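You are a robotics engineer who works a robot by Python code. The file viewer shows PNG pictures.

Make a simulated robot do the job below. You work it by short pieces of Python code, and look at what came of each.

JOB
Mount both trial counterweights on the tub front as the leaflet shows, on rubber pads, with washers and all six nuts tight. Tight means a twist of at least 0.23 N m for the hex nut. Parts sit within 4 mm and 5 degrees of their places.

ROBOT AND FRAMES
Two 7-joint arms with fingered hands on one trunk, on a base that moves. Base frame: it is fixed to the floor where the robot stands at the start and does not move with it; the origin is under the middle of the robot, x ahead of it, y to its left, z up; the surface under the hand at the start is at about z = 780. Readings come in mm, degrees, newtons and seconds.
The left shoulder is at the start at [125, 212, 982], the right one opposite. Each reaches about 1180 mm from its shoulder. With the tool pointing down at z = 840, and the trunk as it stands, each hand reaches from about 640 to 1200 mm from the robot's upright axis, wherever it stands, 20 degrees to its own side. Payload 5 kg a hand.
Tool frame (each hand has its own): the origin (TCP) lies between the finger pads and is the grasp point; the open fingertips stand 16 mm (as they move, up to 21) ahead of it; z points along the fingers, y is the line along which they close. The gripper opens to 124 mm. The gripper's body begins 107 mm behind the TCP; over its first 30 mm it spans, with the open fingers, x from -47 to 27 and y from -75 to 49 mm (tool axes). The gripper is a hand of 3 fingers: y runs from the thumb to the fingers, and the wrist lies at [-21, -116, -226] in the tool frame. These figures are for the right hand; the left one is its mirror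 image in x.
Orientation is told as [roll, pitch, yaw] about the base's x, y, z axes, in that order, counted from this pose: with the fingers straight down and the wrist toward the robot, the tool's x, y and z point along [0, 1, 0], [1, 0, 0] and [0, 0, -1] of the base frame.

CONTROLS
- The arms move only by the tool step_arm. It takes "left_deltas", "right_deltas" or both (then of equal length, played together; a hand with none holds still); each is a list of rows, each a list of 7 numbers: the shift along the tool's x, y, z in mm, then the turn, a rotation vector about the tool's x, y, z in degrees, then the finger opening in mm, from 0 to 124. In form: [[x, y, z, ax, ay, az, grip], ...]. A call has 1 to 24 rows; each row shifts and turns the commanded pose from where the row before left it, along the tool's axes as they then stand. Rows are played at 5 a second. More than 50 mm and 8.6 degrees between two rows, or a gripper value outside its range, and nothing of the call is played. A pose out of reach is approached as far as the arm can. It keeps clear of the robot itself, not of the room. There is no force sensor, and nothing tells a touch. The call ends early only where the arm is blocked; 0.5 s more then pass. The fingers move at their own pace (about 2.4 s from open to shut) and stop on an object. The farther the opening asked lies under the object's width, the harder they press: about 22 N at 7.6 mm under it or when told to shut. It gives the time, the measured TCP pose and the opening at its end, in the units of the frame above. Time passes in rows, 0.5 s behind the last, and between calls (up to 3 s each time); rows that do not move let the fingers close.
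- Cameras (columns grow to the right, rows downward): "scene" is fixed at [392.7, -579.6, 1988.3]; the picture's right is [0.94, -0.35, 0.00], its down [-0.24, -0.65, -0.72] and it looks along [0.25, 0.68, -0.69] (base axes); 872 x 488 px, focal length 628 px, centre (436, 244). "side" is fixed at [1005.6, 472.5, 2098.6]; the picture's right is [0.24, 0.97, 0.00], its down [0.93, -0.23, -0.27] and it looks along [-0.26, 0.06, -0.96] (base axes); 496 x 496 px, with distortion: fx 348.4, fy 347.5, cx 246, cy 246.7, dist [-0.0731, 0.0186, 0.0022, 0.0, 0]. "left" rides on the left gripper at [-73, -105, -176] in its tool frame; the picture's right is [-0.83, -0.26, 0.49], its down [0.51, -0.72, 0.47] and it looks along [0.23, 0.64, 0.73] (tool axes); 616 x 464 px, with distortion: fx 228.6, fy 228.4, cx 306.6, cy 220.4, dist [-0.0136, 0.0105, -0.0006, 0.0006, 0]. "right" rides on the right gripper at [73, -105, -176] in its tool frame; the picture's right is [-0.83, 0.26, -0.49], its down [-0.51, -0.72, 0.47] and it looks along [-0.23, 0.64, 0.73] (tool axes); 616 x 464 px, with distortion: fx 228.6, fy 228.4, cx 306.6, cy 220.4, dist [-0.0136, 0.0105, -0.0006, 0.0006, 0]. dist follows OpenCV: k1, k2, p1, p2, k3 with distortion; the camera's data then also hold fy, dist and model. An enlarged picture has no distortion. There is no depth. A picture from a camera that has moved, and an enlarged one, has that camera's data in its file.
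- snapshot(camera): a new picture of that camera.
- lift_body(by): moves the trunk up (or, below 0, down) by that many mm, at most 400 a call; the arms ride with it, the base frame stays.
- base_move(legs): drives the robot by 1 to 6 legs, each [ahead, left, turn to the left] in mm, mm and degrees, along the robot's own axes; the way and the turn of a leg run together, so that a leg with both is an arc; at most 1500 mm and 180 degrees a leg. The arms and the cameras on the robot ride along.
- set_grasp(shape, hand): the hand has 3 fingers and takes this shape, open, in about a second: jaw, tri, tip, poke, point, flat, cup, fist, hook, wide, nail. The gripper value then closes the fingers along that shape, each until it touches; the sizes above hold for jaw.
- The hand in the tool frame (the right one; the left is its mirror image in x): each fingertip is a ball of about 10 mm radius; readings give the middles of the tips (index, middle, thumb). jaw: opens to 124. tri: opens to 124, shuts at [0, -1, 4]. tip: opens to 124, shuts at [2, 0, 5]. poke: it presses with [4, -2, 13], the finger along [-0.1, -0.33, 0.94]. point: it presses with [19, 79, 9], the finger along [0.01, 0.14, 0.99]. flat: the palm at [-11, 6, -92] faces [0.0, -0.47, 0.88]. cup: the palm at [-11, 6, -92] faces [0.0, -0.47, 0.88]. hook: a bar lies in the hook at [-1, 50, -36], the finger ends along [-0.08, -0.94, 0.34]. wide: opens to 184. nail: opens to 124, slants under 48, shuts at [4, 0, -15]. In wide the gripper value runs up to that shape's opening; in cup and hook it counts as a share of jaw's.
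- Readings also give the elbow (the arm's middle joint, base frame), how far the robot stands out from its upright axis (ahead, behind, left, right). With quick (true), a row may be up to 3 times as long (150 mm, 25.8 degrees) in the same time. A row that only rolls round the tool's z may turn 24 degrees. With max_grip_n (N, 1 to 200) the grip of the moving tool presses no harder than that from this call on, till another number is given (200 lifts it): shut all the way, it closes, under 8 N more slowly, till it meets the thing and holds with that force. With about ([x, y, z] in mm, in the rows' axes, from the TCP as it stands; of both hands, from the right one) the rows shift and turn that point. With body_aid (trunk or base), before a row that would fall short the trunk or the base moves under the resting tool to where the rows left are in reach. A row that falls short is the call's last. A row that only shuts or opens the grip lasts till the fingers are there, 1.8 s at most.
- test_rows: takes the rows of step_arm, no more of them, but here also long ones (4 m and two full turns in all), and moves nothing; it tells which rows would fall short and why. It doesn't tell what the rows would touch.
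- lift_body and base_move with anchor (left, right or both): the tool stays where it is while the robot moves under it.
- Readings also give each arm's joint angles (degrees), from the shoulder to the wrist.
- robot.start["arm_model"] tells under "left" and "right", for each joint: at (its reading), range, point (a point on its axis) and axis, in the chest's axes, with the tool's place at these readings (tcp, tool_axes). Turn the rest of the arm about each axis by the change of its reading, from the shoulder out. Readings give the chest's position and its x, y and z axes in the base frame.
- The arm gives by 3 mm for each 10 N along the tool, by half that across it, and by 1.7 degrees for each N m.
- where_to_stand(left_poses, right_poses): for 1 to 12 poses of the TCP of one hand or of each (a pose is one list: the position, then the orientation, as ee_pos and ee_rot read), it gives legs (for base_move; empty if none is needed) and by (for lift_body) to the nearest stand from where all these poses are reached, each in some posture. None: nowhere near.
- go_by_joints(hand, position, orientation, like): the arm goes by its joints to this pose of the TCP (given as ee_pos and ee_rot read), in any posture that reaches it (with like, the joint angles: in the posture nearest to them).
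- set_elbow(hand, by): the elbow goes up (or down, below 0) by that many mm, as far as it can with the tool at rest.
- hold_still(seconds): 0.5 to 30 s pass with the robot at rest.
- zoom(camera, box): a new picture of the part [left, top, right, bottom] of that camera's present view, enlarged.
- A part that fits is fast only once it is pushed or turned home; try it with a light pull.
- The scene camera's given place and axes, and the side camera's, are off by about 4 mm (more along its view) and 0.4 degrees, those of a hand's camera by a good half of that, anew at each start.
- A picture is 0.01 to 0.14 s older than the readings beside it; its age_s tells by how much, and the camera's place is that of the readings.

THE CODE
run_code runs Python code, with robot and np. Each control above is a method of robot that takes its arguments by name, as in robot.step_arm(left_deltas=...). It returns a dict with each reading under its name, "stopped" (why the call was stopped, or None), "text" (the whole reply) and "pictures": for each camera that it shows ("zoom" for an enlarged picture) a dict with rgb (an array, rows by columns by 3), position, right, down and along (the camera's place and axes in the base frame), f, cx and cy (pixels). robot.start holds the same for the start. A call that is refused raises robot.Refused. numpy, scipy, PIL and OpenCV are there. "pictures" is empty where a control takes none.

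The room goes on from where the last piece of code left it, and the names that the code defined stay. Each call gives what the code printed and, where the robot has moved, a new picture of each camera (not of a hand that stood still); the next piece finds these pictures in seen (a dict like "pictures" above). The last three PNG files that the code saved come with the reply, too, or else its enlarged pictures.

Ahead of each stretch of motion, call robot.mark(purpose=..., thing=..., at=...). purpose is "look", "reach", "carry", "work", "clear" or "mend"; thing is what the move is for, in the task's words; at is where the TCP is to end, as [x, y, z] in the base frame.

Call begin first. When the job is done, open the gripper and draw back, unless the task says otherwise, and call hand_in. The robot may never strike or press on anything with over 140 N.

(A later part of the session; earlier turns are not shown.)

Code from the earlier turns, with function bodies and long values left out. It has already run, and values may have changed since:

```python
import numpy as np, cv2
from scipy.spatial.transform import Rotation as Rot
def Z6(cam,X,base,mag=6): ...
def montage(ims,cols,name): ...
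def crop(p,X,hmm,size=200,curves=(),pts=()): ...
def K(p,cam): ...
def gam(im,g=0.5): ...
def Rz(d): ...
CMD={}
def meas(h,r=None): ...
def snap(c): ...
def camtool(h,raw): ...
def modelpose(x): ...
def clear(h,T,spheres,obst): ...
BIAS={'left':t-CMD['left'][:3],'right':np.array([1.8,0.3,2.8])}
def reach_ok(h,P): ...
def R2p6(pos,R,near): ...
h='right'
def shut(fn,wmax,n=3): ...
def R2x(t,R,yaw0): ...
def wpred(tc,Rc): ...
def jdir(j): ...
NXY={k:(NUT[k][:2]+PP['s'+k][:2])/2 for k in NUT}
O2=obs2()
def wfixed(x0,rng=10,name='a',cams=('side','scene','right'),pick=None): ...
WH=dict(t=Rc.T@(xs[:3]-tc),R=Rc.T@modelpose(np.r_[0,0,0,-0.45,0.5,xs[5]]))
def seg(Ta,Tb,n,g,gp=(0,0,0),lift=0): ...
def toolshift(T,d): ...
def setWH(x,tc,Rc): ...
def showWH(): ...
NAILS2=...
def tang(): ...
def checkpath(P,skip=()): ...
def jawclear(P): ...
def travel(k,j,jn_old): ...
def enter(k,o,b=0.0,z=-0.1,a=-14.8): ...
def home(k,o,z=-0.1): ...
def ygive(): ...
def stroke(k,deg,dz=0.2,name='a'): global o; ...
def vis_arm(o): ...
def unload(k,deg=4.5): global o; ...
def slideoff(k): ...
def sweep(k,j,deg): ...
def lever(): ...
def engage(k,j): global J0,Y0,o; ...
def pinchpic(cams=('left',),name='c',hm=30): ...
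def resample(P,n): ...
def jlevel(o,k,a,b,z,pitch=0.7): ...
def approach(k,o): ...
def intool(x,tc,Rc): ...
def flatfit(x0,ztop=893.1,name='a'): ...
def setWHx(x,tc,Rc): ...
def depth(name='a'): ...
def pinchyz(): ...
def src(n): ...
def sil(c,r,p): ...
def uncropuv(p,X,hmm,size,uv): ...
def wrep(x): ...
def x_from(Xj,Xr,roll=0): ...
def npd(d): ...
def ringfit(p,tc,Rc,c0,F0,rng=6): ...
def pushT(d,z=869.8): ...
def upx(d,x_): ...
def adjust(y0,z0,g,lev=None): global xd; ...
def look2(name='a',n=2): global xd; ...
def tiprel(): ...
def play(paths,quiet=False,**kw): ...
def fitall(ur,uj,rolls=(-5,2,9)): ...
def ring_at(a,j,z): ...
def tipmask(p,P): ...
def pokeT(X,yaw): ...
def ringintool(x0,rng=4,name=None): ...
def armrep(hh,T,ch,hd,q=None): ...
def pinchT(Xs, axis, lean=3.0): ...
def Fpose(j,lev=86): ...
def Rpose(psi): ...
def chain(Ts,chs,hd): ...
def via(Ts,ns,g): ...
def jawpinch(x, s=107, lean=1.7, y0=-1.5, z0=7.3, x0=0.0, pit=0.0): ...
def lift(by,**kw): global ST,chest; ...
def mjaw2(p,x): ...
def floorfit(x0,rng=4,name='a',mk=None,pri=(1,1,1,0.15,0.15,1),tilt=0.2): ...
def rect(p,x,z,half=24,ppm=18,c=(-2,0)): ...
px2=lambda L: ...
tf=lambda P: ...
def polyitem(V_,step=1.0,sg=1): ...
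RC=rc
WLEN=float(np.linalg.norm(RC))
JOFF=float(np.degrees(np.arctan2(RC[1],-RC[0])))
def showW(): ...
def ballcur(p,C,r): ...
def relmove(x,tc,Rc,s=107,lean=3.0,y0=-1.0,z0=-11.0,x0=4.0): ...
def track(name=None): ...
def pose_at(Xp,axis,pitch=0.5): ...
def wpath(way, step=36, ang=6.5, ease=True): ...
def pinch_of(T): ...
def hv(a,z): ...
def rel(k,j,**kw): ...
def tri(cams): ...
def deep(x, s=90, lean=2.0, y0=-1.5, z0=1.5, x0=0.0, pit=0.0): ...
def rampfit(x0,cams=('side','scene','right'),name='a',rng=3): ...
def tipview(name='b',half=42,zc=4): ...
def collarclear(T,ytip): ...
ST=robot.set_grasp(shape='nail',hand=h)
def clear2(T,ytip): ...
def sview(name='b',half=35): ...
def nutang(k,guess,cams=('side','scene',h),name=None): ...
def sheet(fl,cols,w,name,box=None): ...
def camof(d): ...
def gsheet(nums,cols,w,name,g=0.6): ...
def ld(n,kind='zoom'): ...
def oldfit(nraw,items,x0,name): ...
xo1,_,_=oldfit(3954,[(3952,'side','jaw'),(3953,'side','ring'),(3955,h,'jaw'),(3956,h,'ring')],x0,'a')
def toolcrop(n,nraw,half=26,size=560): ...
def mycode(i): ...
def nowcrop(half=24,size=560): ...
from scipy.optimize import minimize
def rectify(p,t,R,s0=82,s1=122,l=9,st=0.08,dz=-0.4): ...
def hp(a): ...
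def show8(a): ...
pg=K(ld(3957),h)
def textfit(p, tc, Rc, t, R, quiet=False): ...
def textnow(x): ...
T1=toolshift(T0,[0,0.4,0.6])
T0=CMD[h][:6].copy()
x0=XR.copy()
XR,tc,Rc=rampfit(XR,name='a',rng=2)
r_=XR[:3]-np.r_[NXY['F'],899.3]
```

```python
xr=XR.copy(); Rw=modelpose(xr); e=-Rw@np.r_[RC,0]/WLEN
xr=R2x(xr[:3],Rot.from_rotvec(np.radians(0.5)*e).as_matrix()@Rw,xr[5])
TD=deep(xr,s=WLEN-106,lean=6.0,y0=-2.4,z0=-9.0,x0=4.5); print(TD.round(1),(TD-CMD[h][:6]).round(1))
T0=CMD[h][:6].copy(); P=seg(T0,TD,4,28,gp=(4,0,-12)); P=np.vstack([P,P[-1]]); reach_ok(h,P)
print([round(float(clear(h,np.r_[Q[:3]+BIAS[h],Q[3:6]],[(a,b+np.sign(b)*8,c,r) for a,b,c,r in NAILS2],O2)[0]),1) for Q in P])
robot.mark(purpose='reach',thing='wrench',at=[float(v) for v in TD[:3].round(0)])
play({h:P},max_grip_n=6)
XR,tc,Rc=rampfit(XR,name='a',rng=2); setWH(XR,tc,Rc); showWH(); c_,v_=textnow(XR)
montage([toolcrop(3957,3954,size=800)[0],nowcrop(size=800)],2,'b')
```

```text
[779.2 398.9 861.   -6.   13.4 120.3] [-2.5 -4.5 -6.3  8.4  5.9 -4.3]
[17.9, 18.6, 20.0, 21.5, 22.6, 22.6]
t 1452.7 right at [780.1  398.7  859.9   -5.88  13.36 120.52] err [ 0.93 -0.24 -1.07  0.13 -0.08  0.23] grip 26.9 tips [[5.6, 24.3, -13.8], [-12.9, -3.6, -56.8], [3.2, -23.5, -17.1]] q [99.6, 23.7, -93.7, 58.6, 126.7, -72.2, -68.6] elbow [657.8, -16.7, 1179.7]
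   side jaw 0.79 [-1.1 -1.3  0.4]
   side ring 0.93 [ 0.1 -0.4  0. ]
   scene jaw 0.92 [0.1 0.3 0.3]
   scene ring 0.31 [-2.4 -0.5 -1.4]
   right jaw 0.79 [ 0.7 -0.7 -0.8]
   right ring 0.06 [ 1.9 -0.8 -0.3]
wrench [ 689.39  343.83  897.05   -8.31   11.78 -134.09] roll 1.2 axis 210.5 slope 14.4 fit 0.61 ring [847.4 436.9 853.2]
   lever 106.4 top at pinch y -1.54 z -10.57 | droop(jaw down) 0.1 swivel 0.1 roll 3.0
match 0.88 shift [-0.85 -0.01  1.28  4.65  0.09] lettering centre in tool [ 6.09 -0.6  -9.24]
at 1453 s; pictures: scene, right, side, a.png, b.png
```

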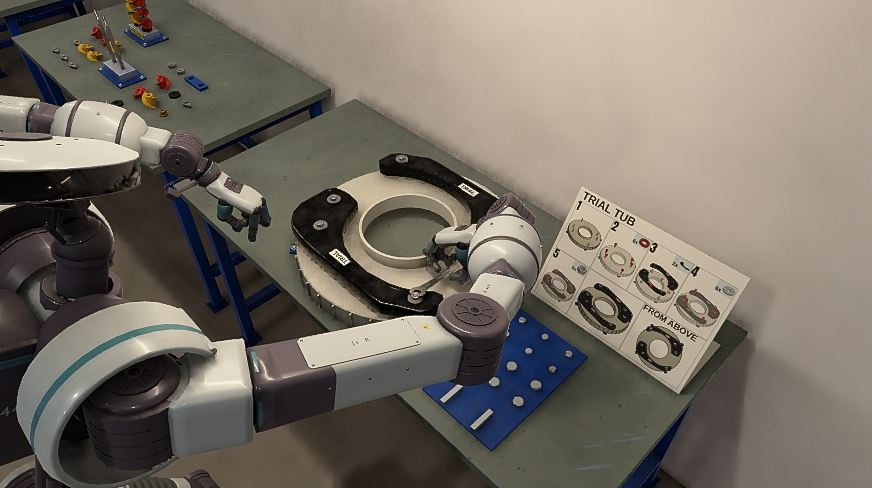

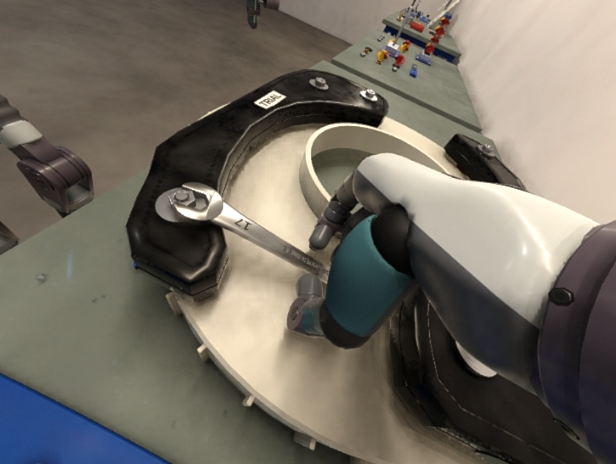

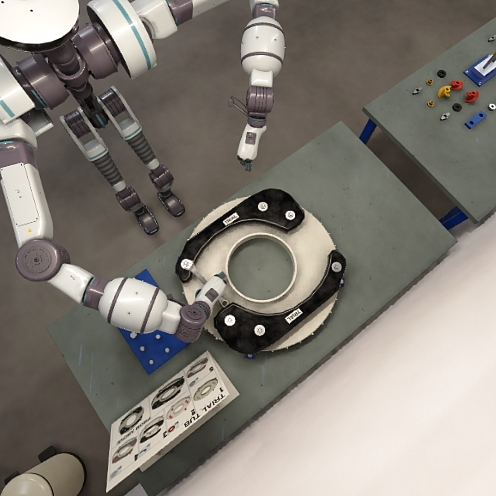

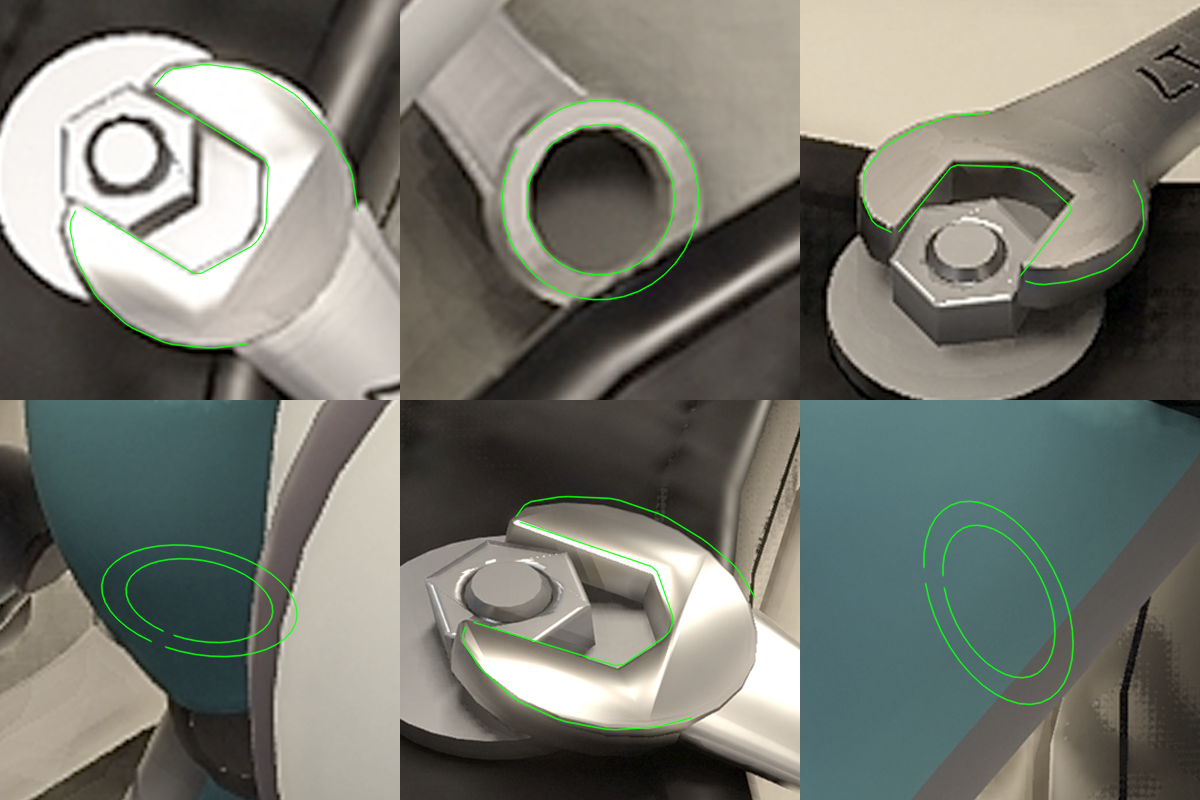

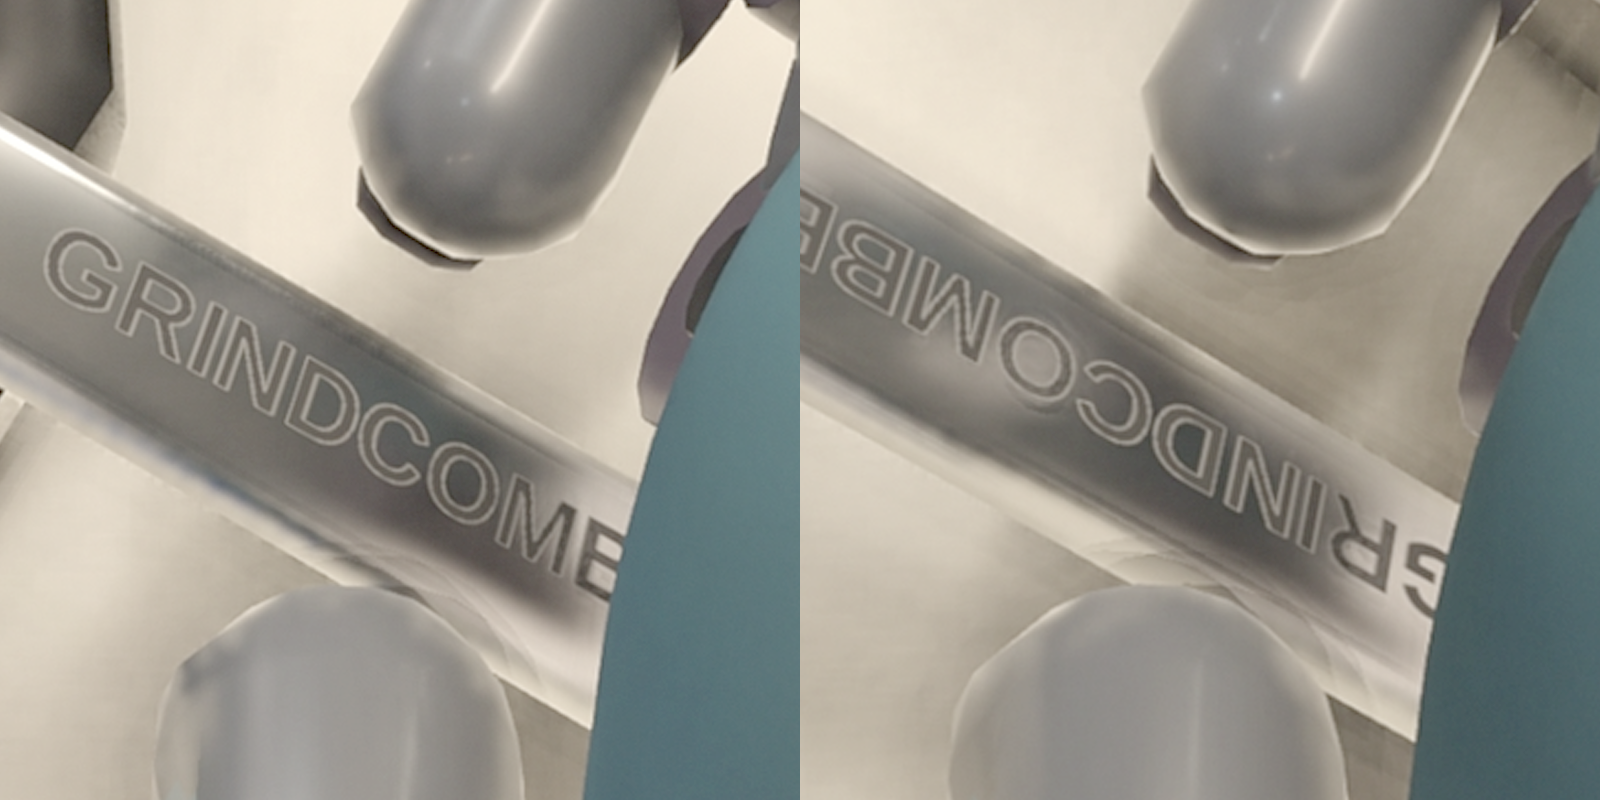

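```python
REFT=np.clip(hp(rectify(pg,xo1[:3],modelpose(xo1),s0=91,s1=119,l=4.6)),-0.05,0.1)
def textscan(p,tc,Rc,t,R,ds=np.arange(-4,4.1,1.0),s0=91,s1=119):
    c=t+R@np.r_[RC*104/WLEN+np.array([-RC[1],RC[0]])/WLEN*0.94,-0.4]; ray=c-p['position']; ray/=np.linalg.norm(ray)
    i0,i1=int(round((s0-91)/0.08)),int(round((s1-91)/0.08)); ref=REFT[:,i0:i1]
    def sc(v,d):
        Rn=Rot.from_rotvec(Rc@np.radians([v[2]*3,0,v[3]])).as_matrix(); tt=c+Rn@(t-c)+Rc@[v[0],v[1],0]+d*ray
        a=np.clip(hp(rectify(p,tt,Rn@R,s0=91,s1=119,l=4.6)),-0.05,0.1)[:,i0:i1]; return -np.corrcoef(a.ravel(),ref.ravel())[0,1]
    v=min((np.array([dx,dy,0,0.]) for dx in np.arange(-2.4,2.5,0.3) for dy in np.arange(-2,2.1,0.4)),key=lambda v:sc(v,0)); out=[]
    for d in ds:
        so=minimize(sc,v,args=(d,),method='Nelder-Mead',options=dict(xatol=0.005,fatol=1e-5,initial_simplex=v+np.vstack([np.zeros(4),np.eye(4)*0.2]))); v=so.x
        out.append(np.r_[d,-so.fun,Rc.T@(c+d*ray-tc)+[v[0],v[1],0],np.degrees(np.arcsin((Rc.T@R)[1,2]))+3*v[2]])
    out=np.array(out); i=np.clip(out[:,1].argmax(),2,len(out)-3); q=np.polyfit(out[i-2:i+3,0],out[i-2:i+3,1],2); d=-q[1]/2/q[0]
    res=[np.interp(d,out[:,0],out[:,k]) for k in (1,2,3,4,5)]; print('   lettering: match %.2f x %.2f y %.2f z %.2f roll %.1f'%tuple(res),out[:,1].round(3)); return np.array(res[1:])
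def textnow(x,**kw):
    raw=snap(h); tc,Rc=camtool(h,raw); pn=K(Z6(h,tc+Rc@[4,0,-13],K(raw,h),6),h); return textscan(pn,tc,Rc,x[:3],modelpose(x),**kw)
for _ in range(2): textnow(XR)
textnow(XR,s0=93,s1=112)
raw=snap(h); tc,Rc=camtool(h,raw); Xc=tc+Rc@[4,0,-10]
pl_=K(Z6('left',Xc,K(snap('left'),'left'),6),'left'); e=np.r_[RC,0]/WLEN; n_=np.array([-e[1],e[0],0]); Rw=modelpose(XR)
cur=[np.array([e*s+n_*l+[0,0,z] for s in (70,130)])@Rw.T+XR[:3] for l,z in ((0.94,-0.4),)]
tips=np.array(ST[h+'_fingertips'])
montage([gam(crop(pl_,Xc,32,850,cur+[ballcur(pl_,tc+Rc@t_,10) for t_ in tips[[0,2]]])[0],0.55),gam(crop(K(Z6('scene',Xc,K(snap('scene'),'scene'),6),'scene'),Xc,32,850,cur+[ballcur(K(snap('scene'),'scene'),tc+Rc@t_,10) for t_ in tips[[0,2]]])[0],0.55)],2,'b')
```

```text
lettering: match 0.83 x 6.03 y -0.56 z -9.05 roll 7.6 [0.39 0.47 0.57 0.66 0.75 0.81 0.83 0.79 0.72]
   lettering: match 0.83 x 6.03 y -0.56 z -9.05 roll 7.7 [0.39 0.47 0.57 0.66 0.75 0.81 0.83 0.79 0.72]
   lettering: match 0.82 x 6.05 y -0.60 z -9.11 roll 7.6 [0.59 0.65 0.7  0.75 0.79 0.82 0.82 0.81 0.77]
at 1453 s; pictures: b.png
```

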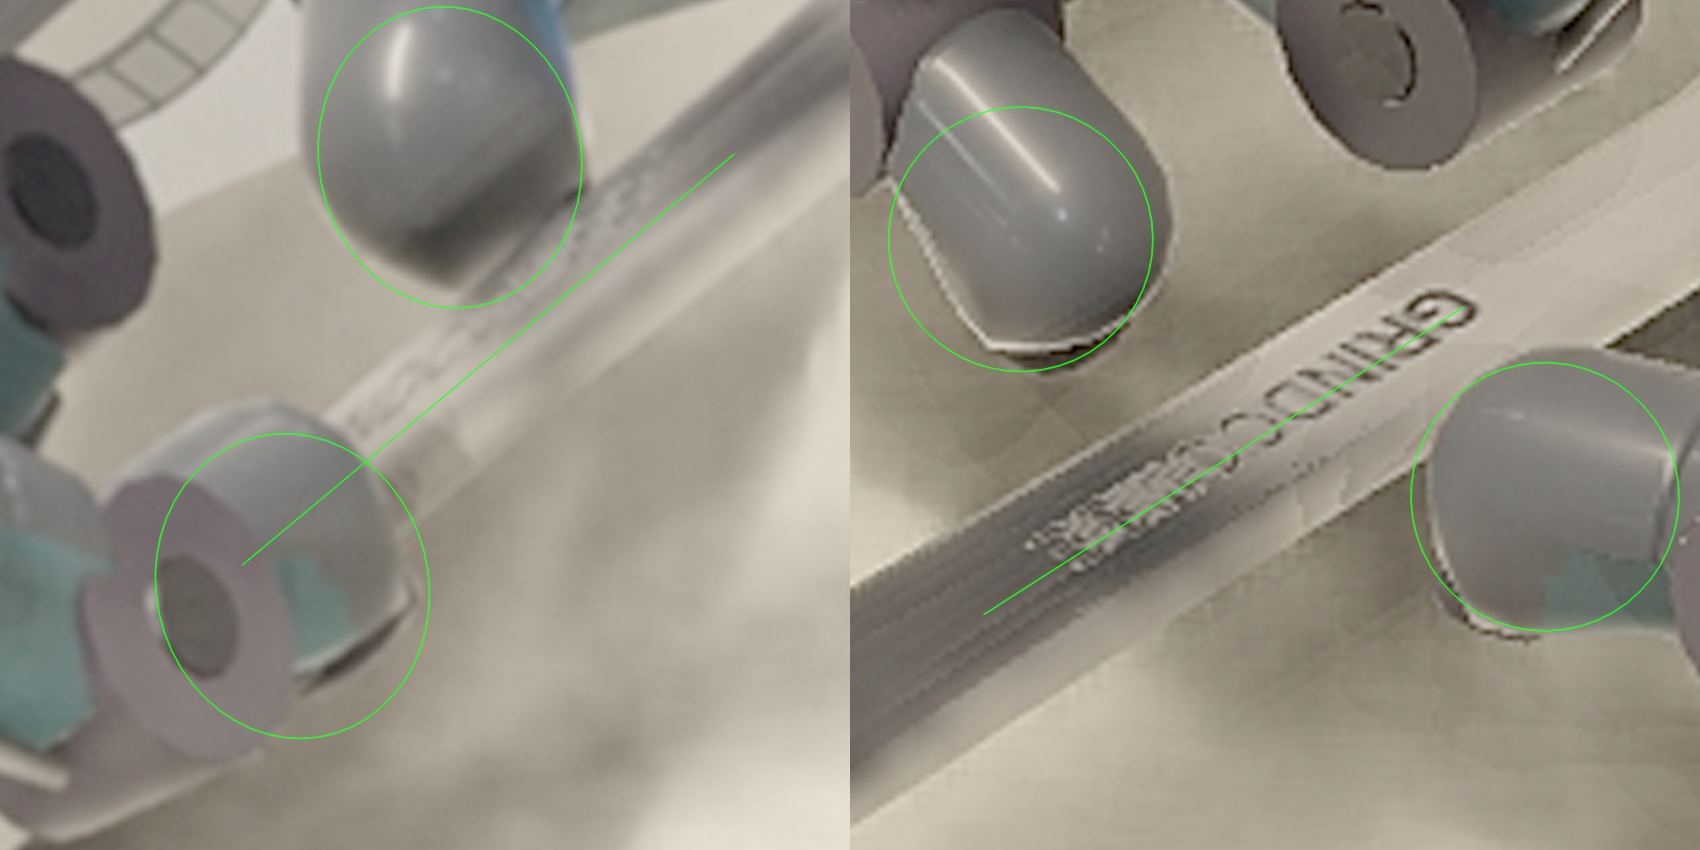

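```python
T0=CMD[h][:6].copy(); T1=toolshift(T0,[0,1.2,0.9])
play({h:np.array([np.r_[T0,28],np.r_[T1,28],np.r_[T1,28]])})
r_=textnow(XR)
```

```text
t 1453.2 right at [778.7  399.3  860.1   -5.88  13.36 120.52] err [ 0.34 -0.59 -0.03  0.13 -0.08  0.23] grip 26.9 tips [[5.6, 24.3, -13.8], [-12.9, -3.6, -56.8], [3.2, -23.5, -17.1]] q [99.6, 23.7, -93.7, 58.8, 126.6, -72.1, -68.4] elbow [657.8, -16.7, 1179.7]
   lettering: match 0.83 x 5.86 y -0.95 z -9.18 roll 7.6 [0.61 0.7  0.78 0.83 0.82 0.77 0.69 0.61 0.53]
at 1453 s; pictures: scene, side, 5858_zoom.png
```

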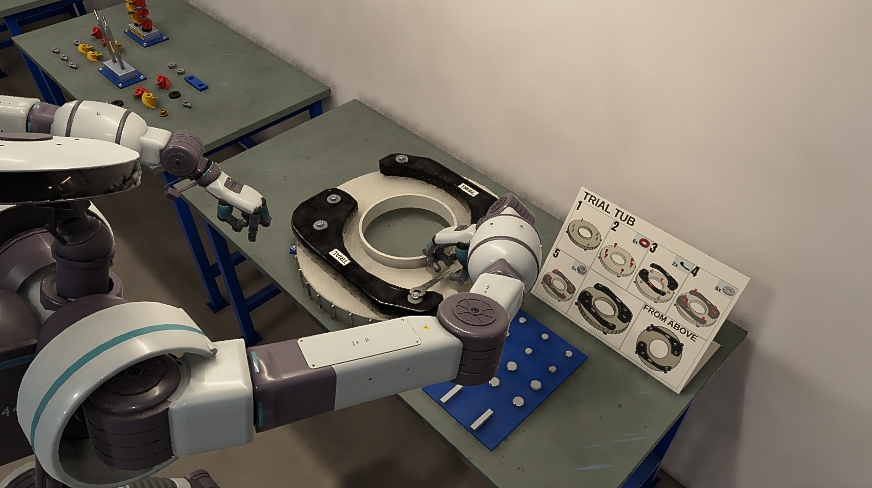

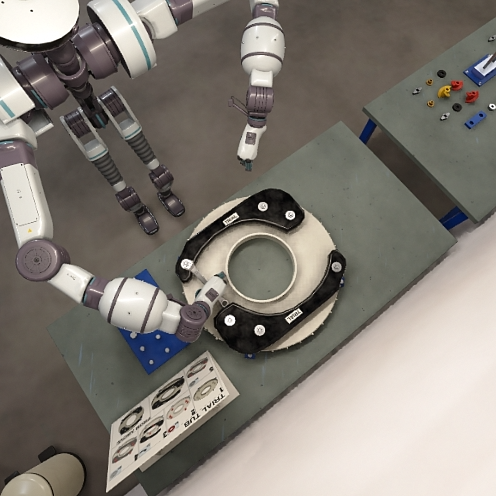

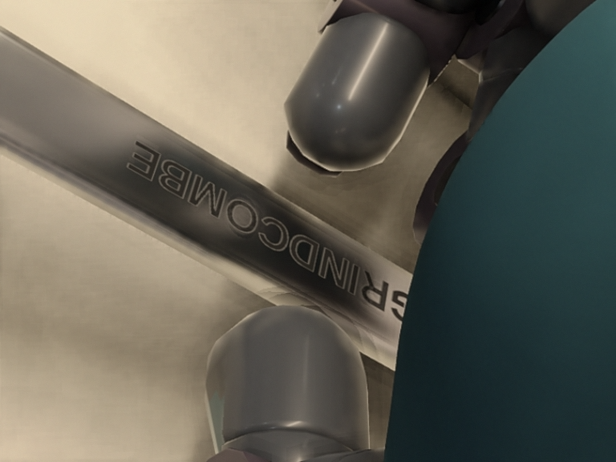

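```python
T0=CMD[h][:6].copy(); T1=toolshift(T0,[0,0.6,0.9])
play({h:np.array([np.r_[T0,28],np.r_[T1,28],np.r_[T1,28]])})
r_=textnow(XR)
```

```text
t 1453.8 right at [778.5  400.9  858.9   -5.88  13.36 120.52] err [ 0.65  0.59 -0.38  0.13 -0.08  0.23] grip 26.9 tips [[5.6, 24.3, -13.8], [-12.9, -3.6, -56.8], [3.2, -23.5, -17.1]] q [99.5, 23.6, -93.6, 58.6, 126.6, -72.1, -68.4] elbow [654.4, -18.5, 1180.3]
   lettering: match 0.83 x 6.09 y -1.97 z -10.39 roll 7.7 [0.58 0.67 0.76 0.82 0.83 0.79 0.72 0.64 0.55]
at 1454 s; pictures: scene, side, 5862_zoom.png
```

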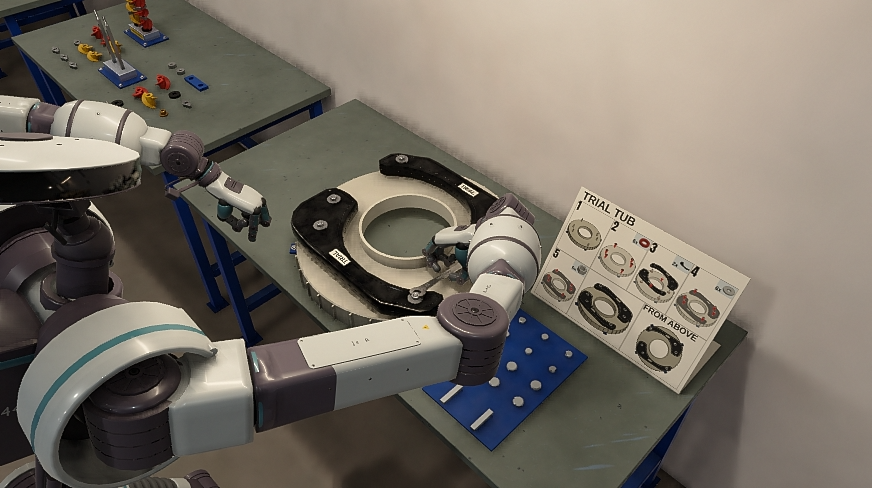

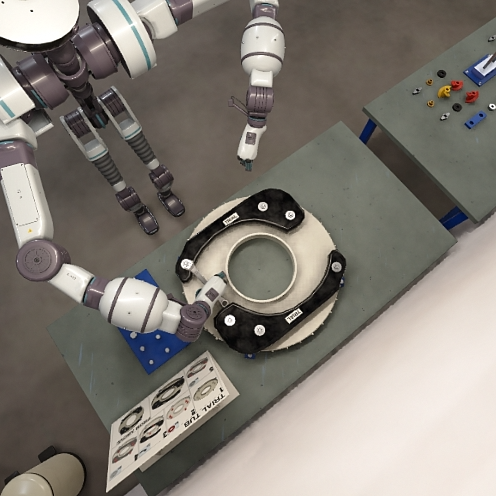

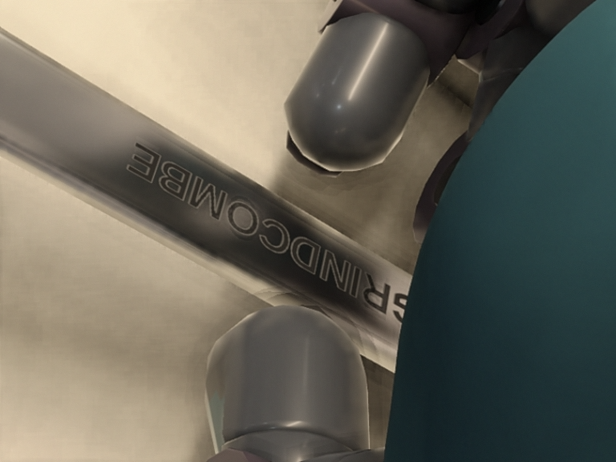

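```python
w=shut(6,15,3)
print(meas(h)[:3]-CMD[h][:3])
montage([toolcrop(3967,3964,size=800)[0],nowcrop(size=800)],2,'b')
print(snap(h).get('t'), robot.snapshot(camera='right').get('right_grip_width'))
```

```text
width 7.3 [[6.6, 11.6, -14.4], [-12.9, -4.0, -58.1], [2.8, -18.3, -17.1]]
[0.55 0.89 1.82]
None None
at 1455 s; pictures: scene, right, side, b.png
```

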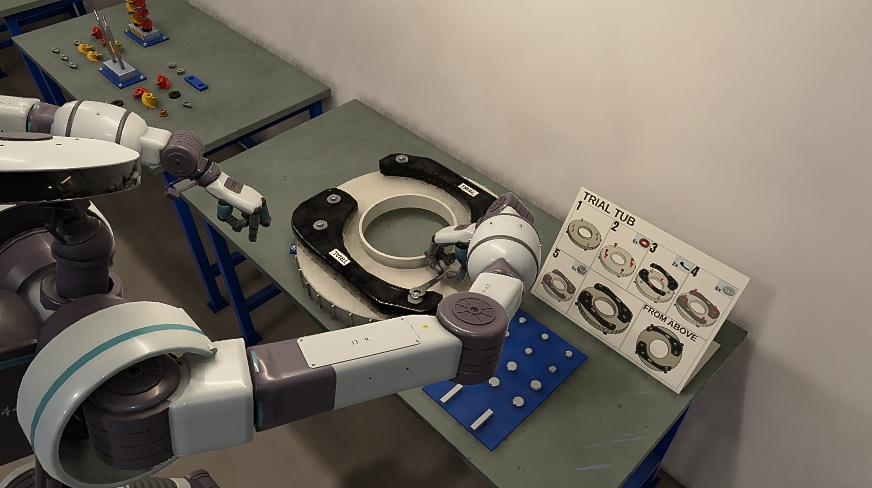

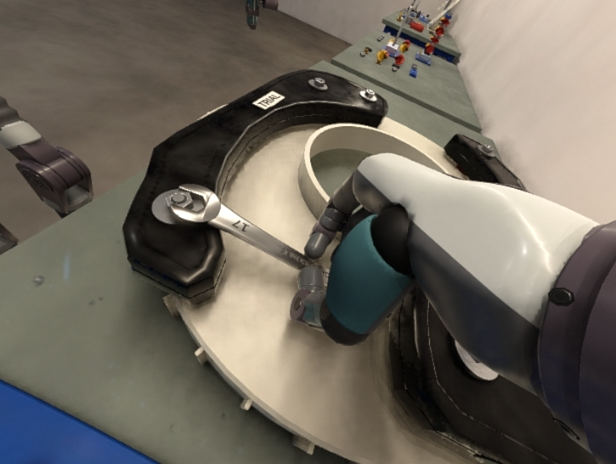

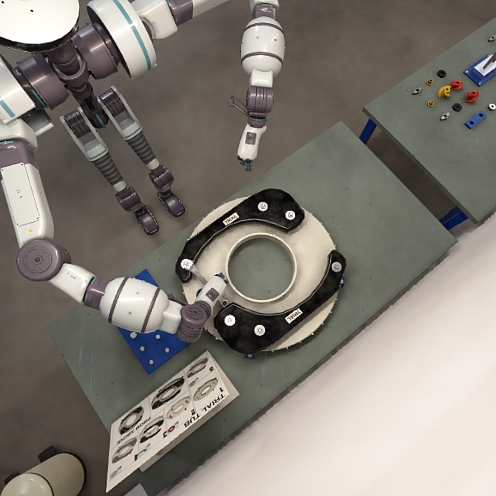

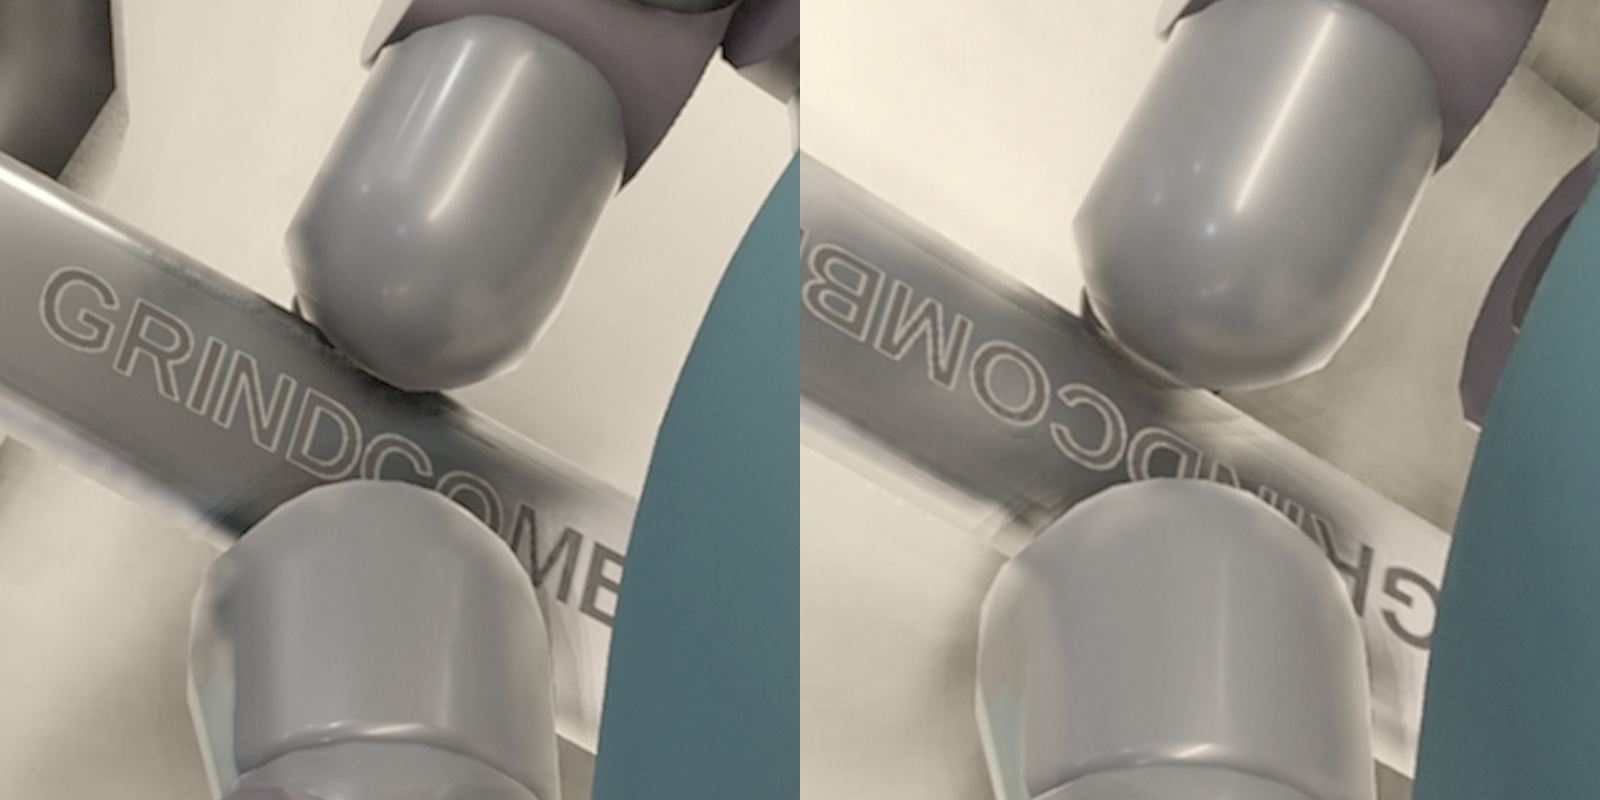

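```python
montage([toolcrop(3967,3964,size=800)[0],nowcrop(size=800)],2,'b')
XR,tc,Rc=rampfit(XR,name='a',rng=3); setWH(XR,tc,Rc); showWH()
r_=textnow(XR,s0=91,s1=103)
r_=XR[:3]-np.r_[NXY['F'],899.3]; print('a %.2f b %.2f z %.2f'%(r_@jdir(XR[5]),r_@jdir(XR[5]+90),r_[2]), tc, CMD[h][:3])
```

```text
side jaw 0.81 [-1.2 -1.6  0.5]
   side ring 0.92 [-0.3  0.5  0. ]
   scene jaw 0.91 [-0.1  0.5  0.4]
   scene ring 0.33 [-3.3  0.1 -1.3]
   right jaw 0.76 [-1.2 -0.1  0.9]
   right ring 0.13 [ 2.2 -1.7 -0.9]
wrench [ 689.37  343.85  898.82  -12.73    9.65 -133.42] roll 6.0 axis 210.5 slope 14.8 fit 0.71 ring [846.9 437.  853.4]
   lever 107.3 top at pinch y -4.54 z -9.44 | droop(jaw down) -0.2 swivel 0.0 roll 7.7
   lettering: match 0.85 x 7.31 y -3.17 z -9.46 roll 7.8 [0.79 0.82 0.84 0.85 0.85 0.84 0.83 0.81 0.79]
a -10.86 b -0.40 z -0.48 [777.96 401.61 860.82] [777.85 400.31 859.28]
at 1455 s; pictures: b.png, a.png
```

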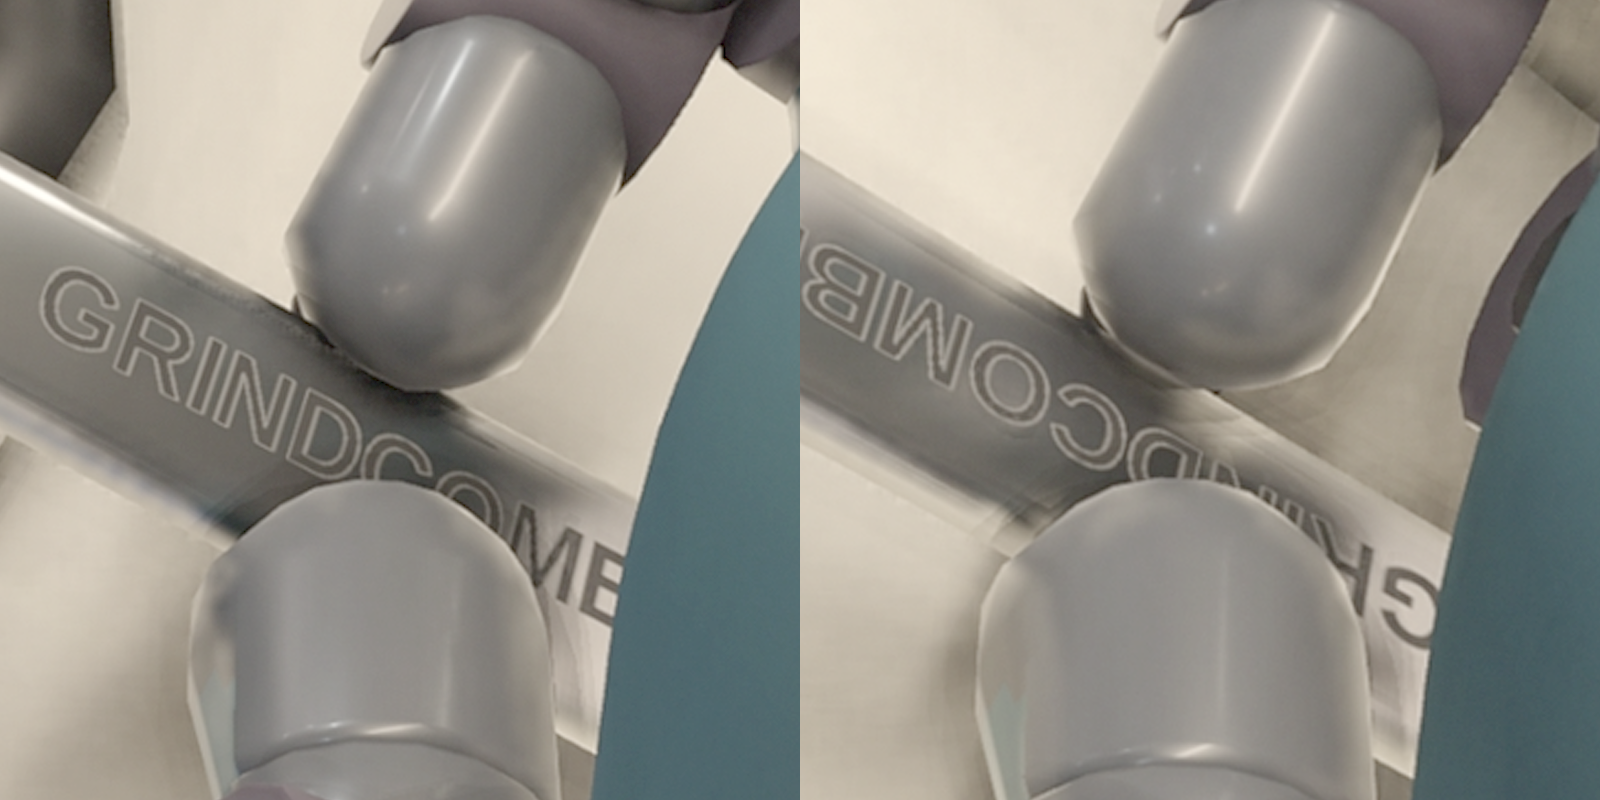

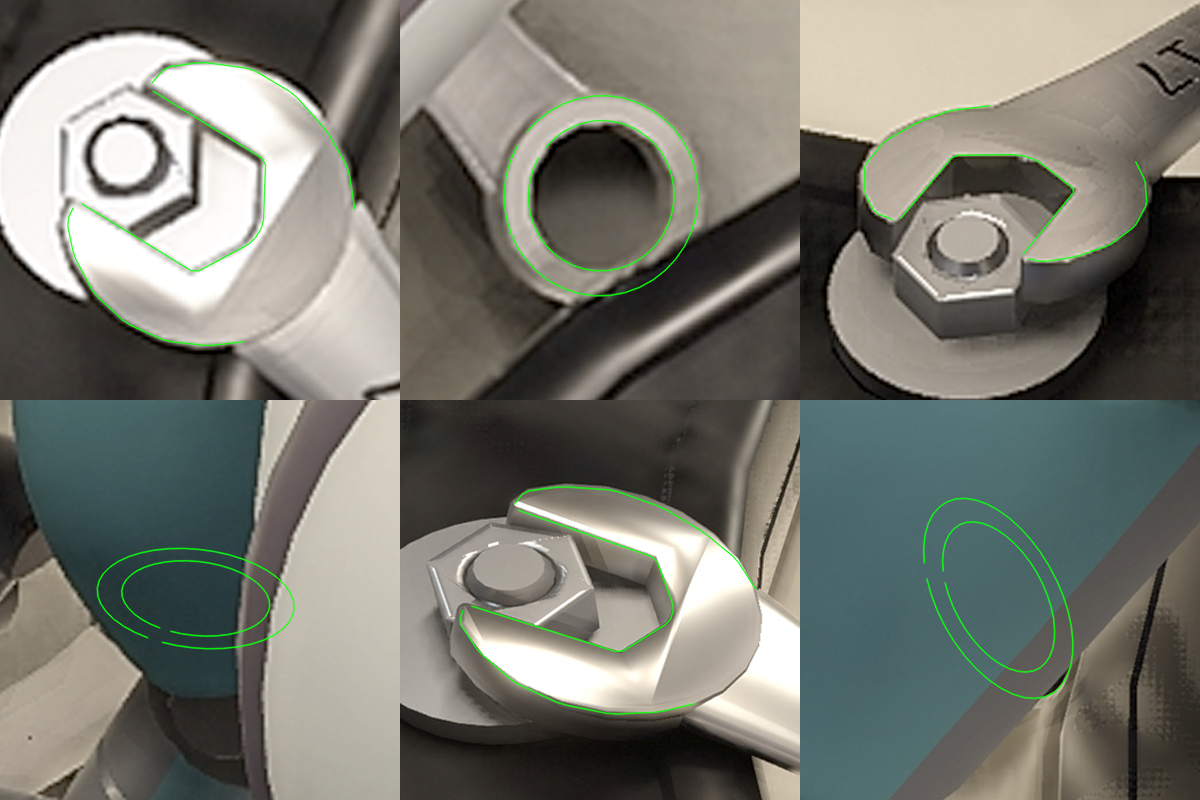

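```python
from scipy.spatial.transform import Slerp
LEV=107.0
XA=XR.copy(); TA0=CMD[h][:6].copy(); JN=226.6
RA_=modelpose(XA); aL=JN-JOFF; RL_=Rz(JN)
SL=Slerp([0,1],Rot.from_matrix([RA_,RL_])); WA_=dict(t=WH['t'].copy(),R=WH['R'].copy())
def lvl(u,da,dz):
    Rw=SL(u).as_matrix(); R=Rw@WA_['R'].T; X=XA[:3]+da*jdir(JN)+[0,0,dz]
    return R2p6(X-R@WA_['t'],R,TA0[5])
OFF=TA0-lvl(0,0,0); print(OFF.round(2),BIAS[h])
def lv(u,da,dz,unl=1.0):
    T=lvl(u,da,dz)+OFF; T[2]+=1.3*unl; return np.r_[T,0]
P=np.array([np.r_[TA0,0],lv(0.02,0.6,0.3,0.7),lv(0.07,1.8,0.7),lv(0.14,3.2,1.0),lv(0.22,4.6,1.2)])
print(P.round(1)); print(lv(1,8,0.5).round(1)); reach_ok(h,np.vstack([P,lv(1,8,0.5)]))
robot.mark(purpose='work',thing='wrench onto hex nut',at=[float(v) for v in lv(1,8,0.5)[:3].round(0)])
play({h:P},max_grip_n=10)
def look(x0=None,name='a',rng=4):
    tc,Rc=camtool(h,snap(h)); x0=wpred(tc,Rc) if x0 is None else x0
    x,tc,Rc=wfixed(x0,rng=rng,name=name); r_=x[:3]-np.r_[NXY['F'],899.3]
    print('a %.2f b %.2f z %.2f slope %.1f'%(r_@jdir(x[5]),r_@jdir(x[5]+90),r_[2],np.degrees(np.arcsin((-modelpose(x)@np.r_[RC,0])[2]/WLEN))))
    setWH(x,tc,Rc); showWH(); textnow(x,s0=91,s1=103); return x
x=look()
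montage([toolcrop(3967,3964,size=800)[0],nowcrop(size=800)],2,'b')
```

```text
[-0.11 -1.29 -1.54 -0.1  -0.07 -0.02] [-0.6  0.3  0.5]
[[777.9 400.3 859.3  -6.   13.4 120.3   0. ]
 [777.6 400.  861.   -5.8  13.2 120.3   0. ]
 [777.  399.6 863.2  -5.1  12.8 120.4   0. ]
 [776.5 399.1 865.5  -4.3  12.1 120.4   0. ]
 [776.  398.7 868.   -3.2  11.3 120.5   0. ]]
[776.3 399.8 890.    6.6   3.8 121.3   0. ]
t 1456.6 right at [776.5  398.9  867.6   -3.14  11.48 120.51] err [ 0.52  0.21 -0.36  0.1   0.18 -0.  ] grip 0.0 tips [[8.9, 3.5, -15.4], [-12.3, -3.3, -71.2], [2.5, -8.8, -18.0]] q [99.4, 26.2, -92.6, 63.1, 125.6, -69.0, -68.5] elbow [659.4, -39.4, 1182.5]
   side jaw 0.75 [ 1.6  1.2 -0.6]
   side ring 0.31 [ 2.1  4.1 -0.4]
   scene jaw 0.86 [2.5 1.2 1.7]
   scene ring 0.19 [ 3.5 -0.8  0.7]
   right jaw 0.88 [ 2.5  3.2 -0.7]
   right ring 0.15 [ 3.3 -2.9 -1.6]
wrench [ 688.5   341.98  900.02  -13.07    8.55 -137.84] ring [853.85 422.85 858.93] fit 0.62 in tool jaw [109.   -5.  -12.2] ring [-79.  -20.3  -9. ]
a -8.90 b -0.43 z 0.72 slope 13.5
   lever 104.9 top at pinch y -13.82 z -8.34 | droop(jaw down) -1.9 swivel 4.8 roll 10.0
   lettering: match 0.20 x 4.98 y -13.72 z -8.16 roll 9.2 [0.19 0.2  0.2  0.2  0.2  0.2  0.2  0.2  0.19]
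at 1457 s; pictures: scene, right, side, a.png, b.png
```

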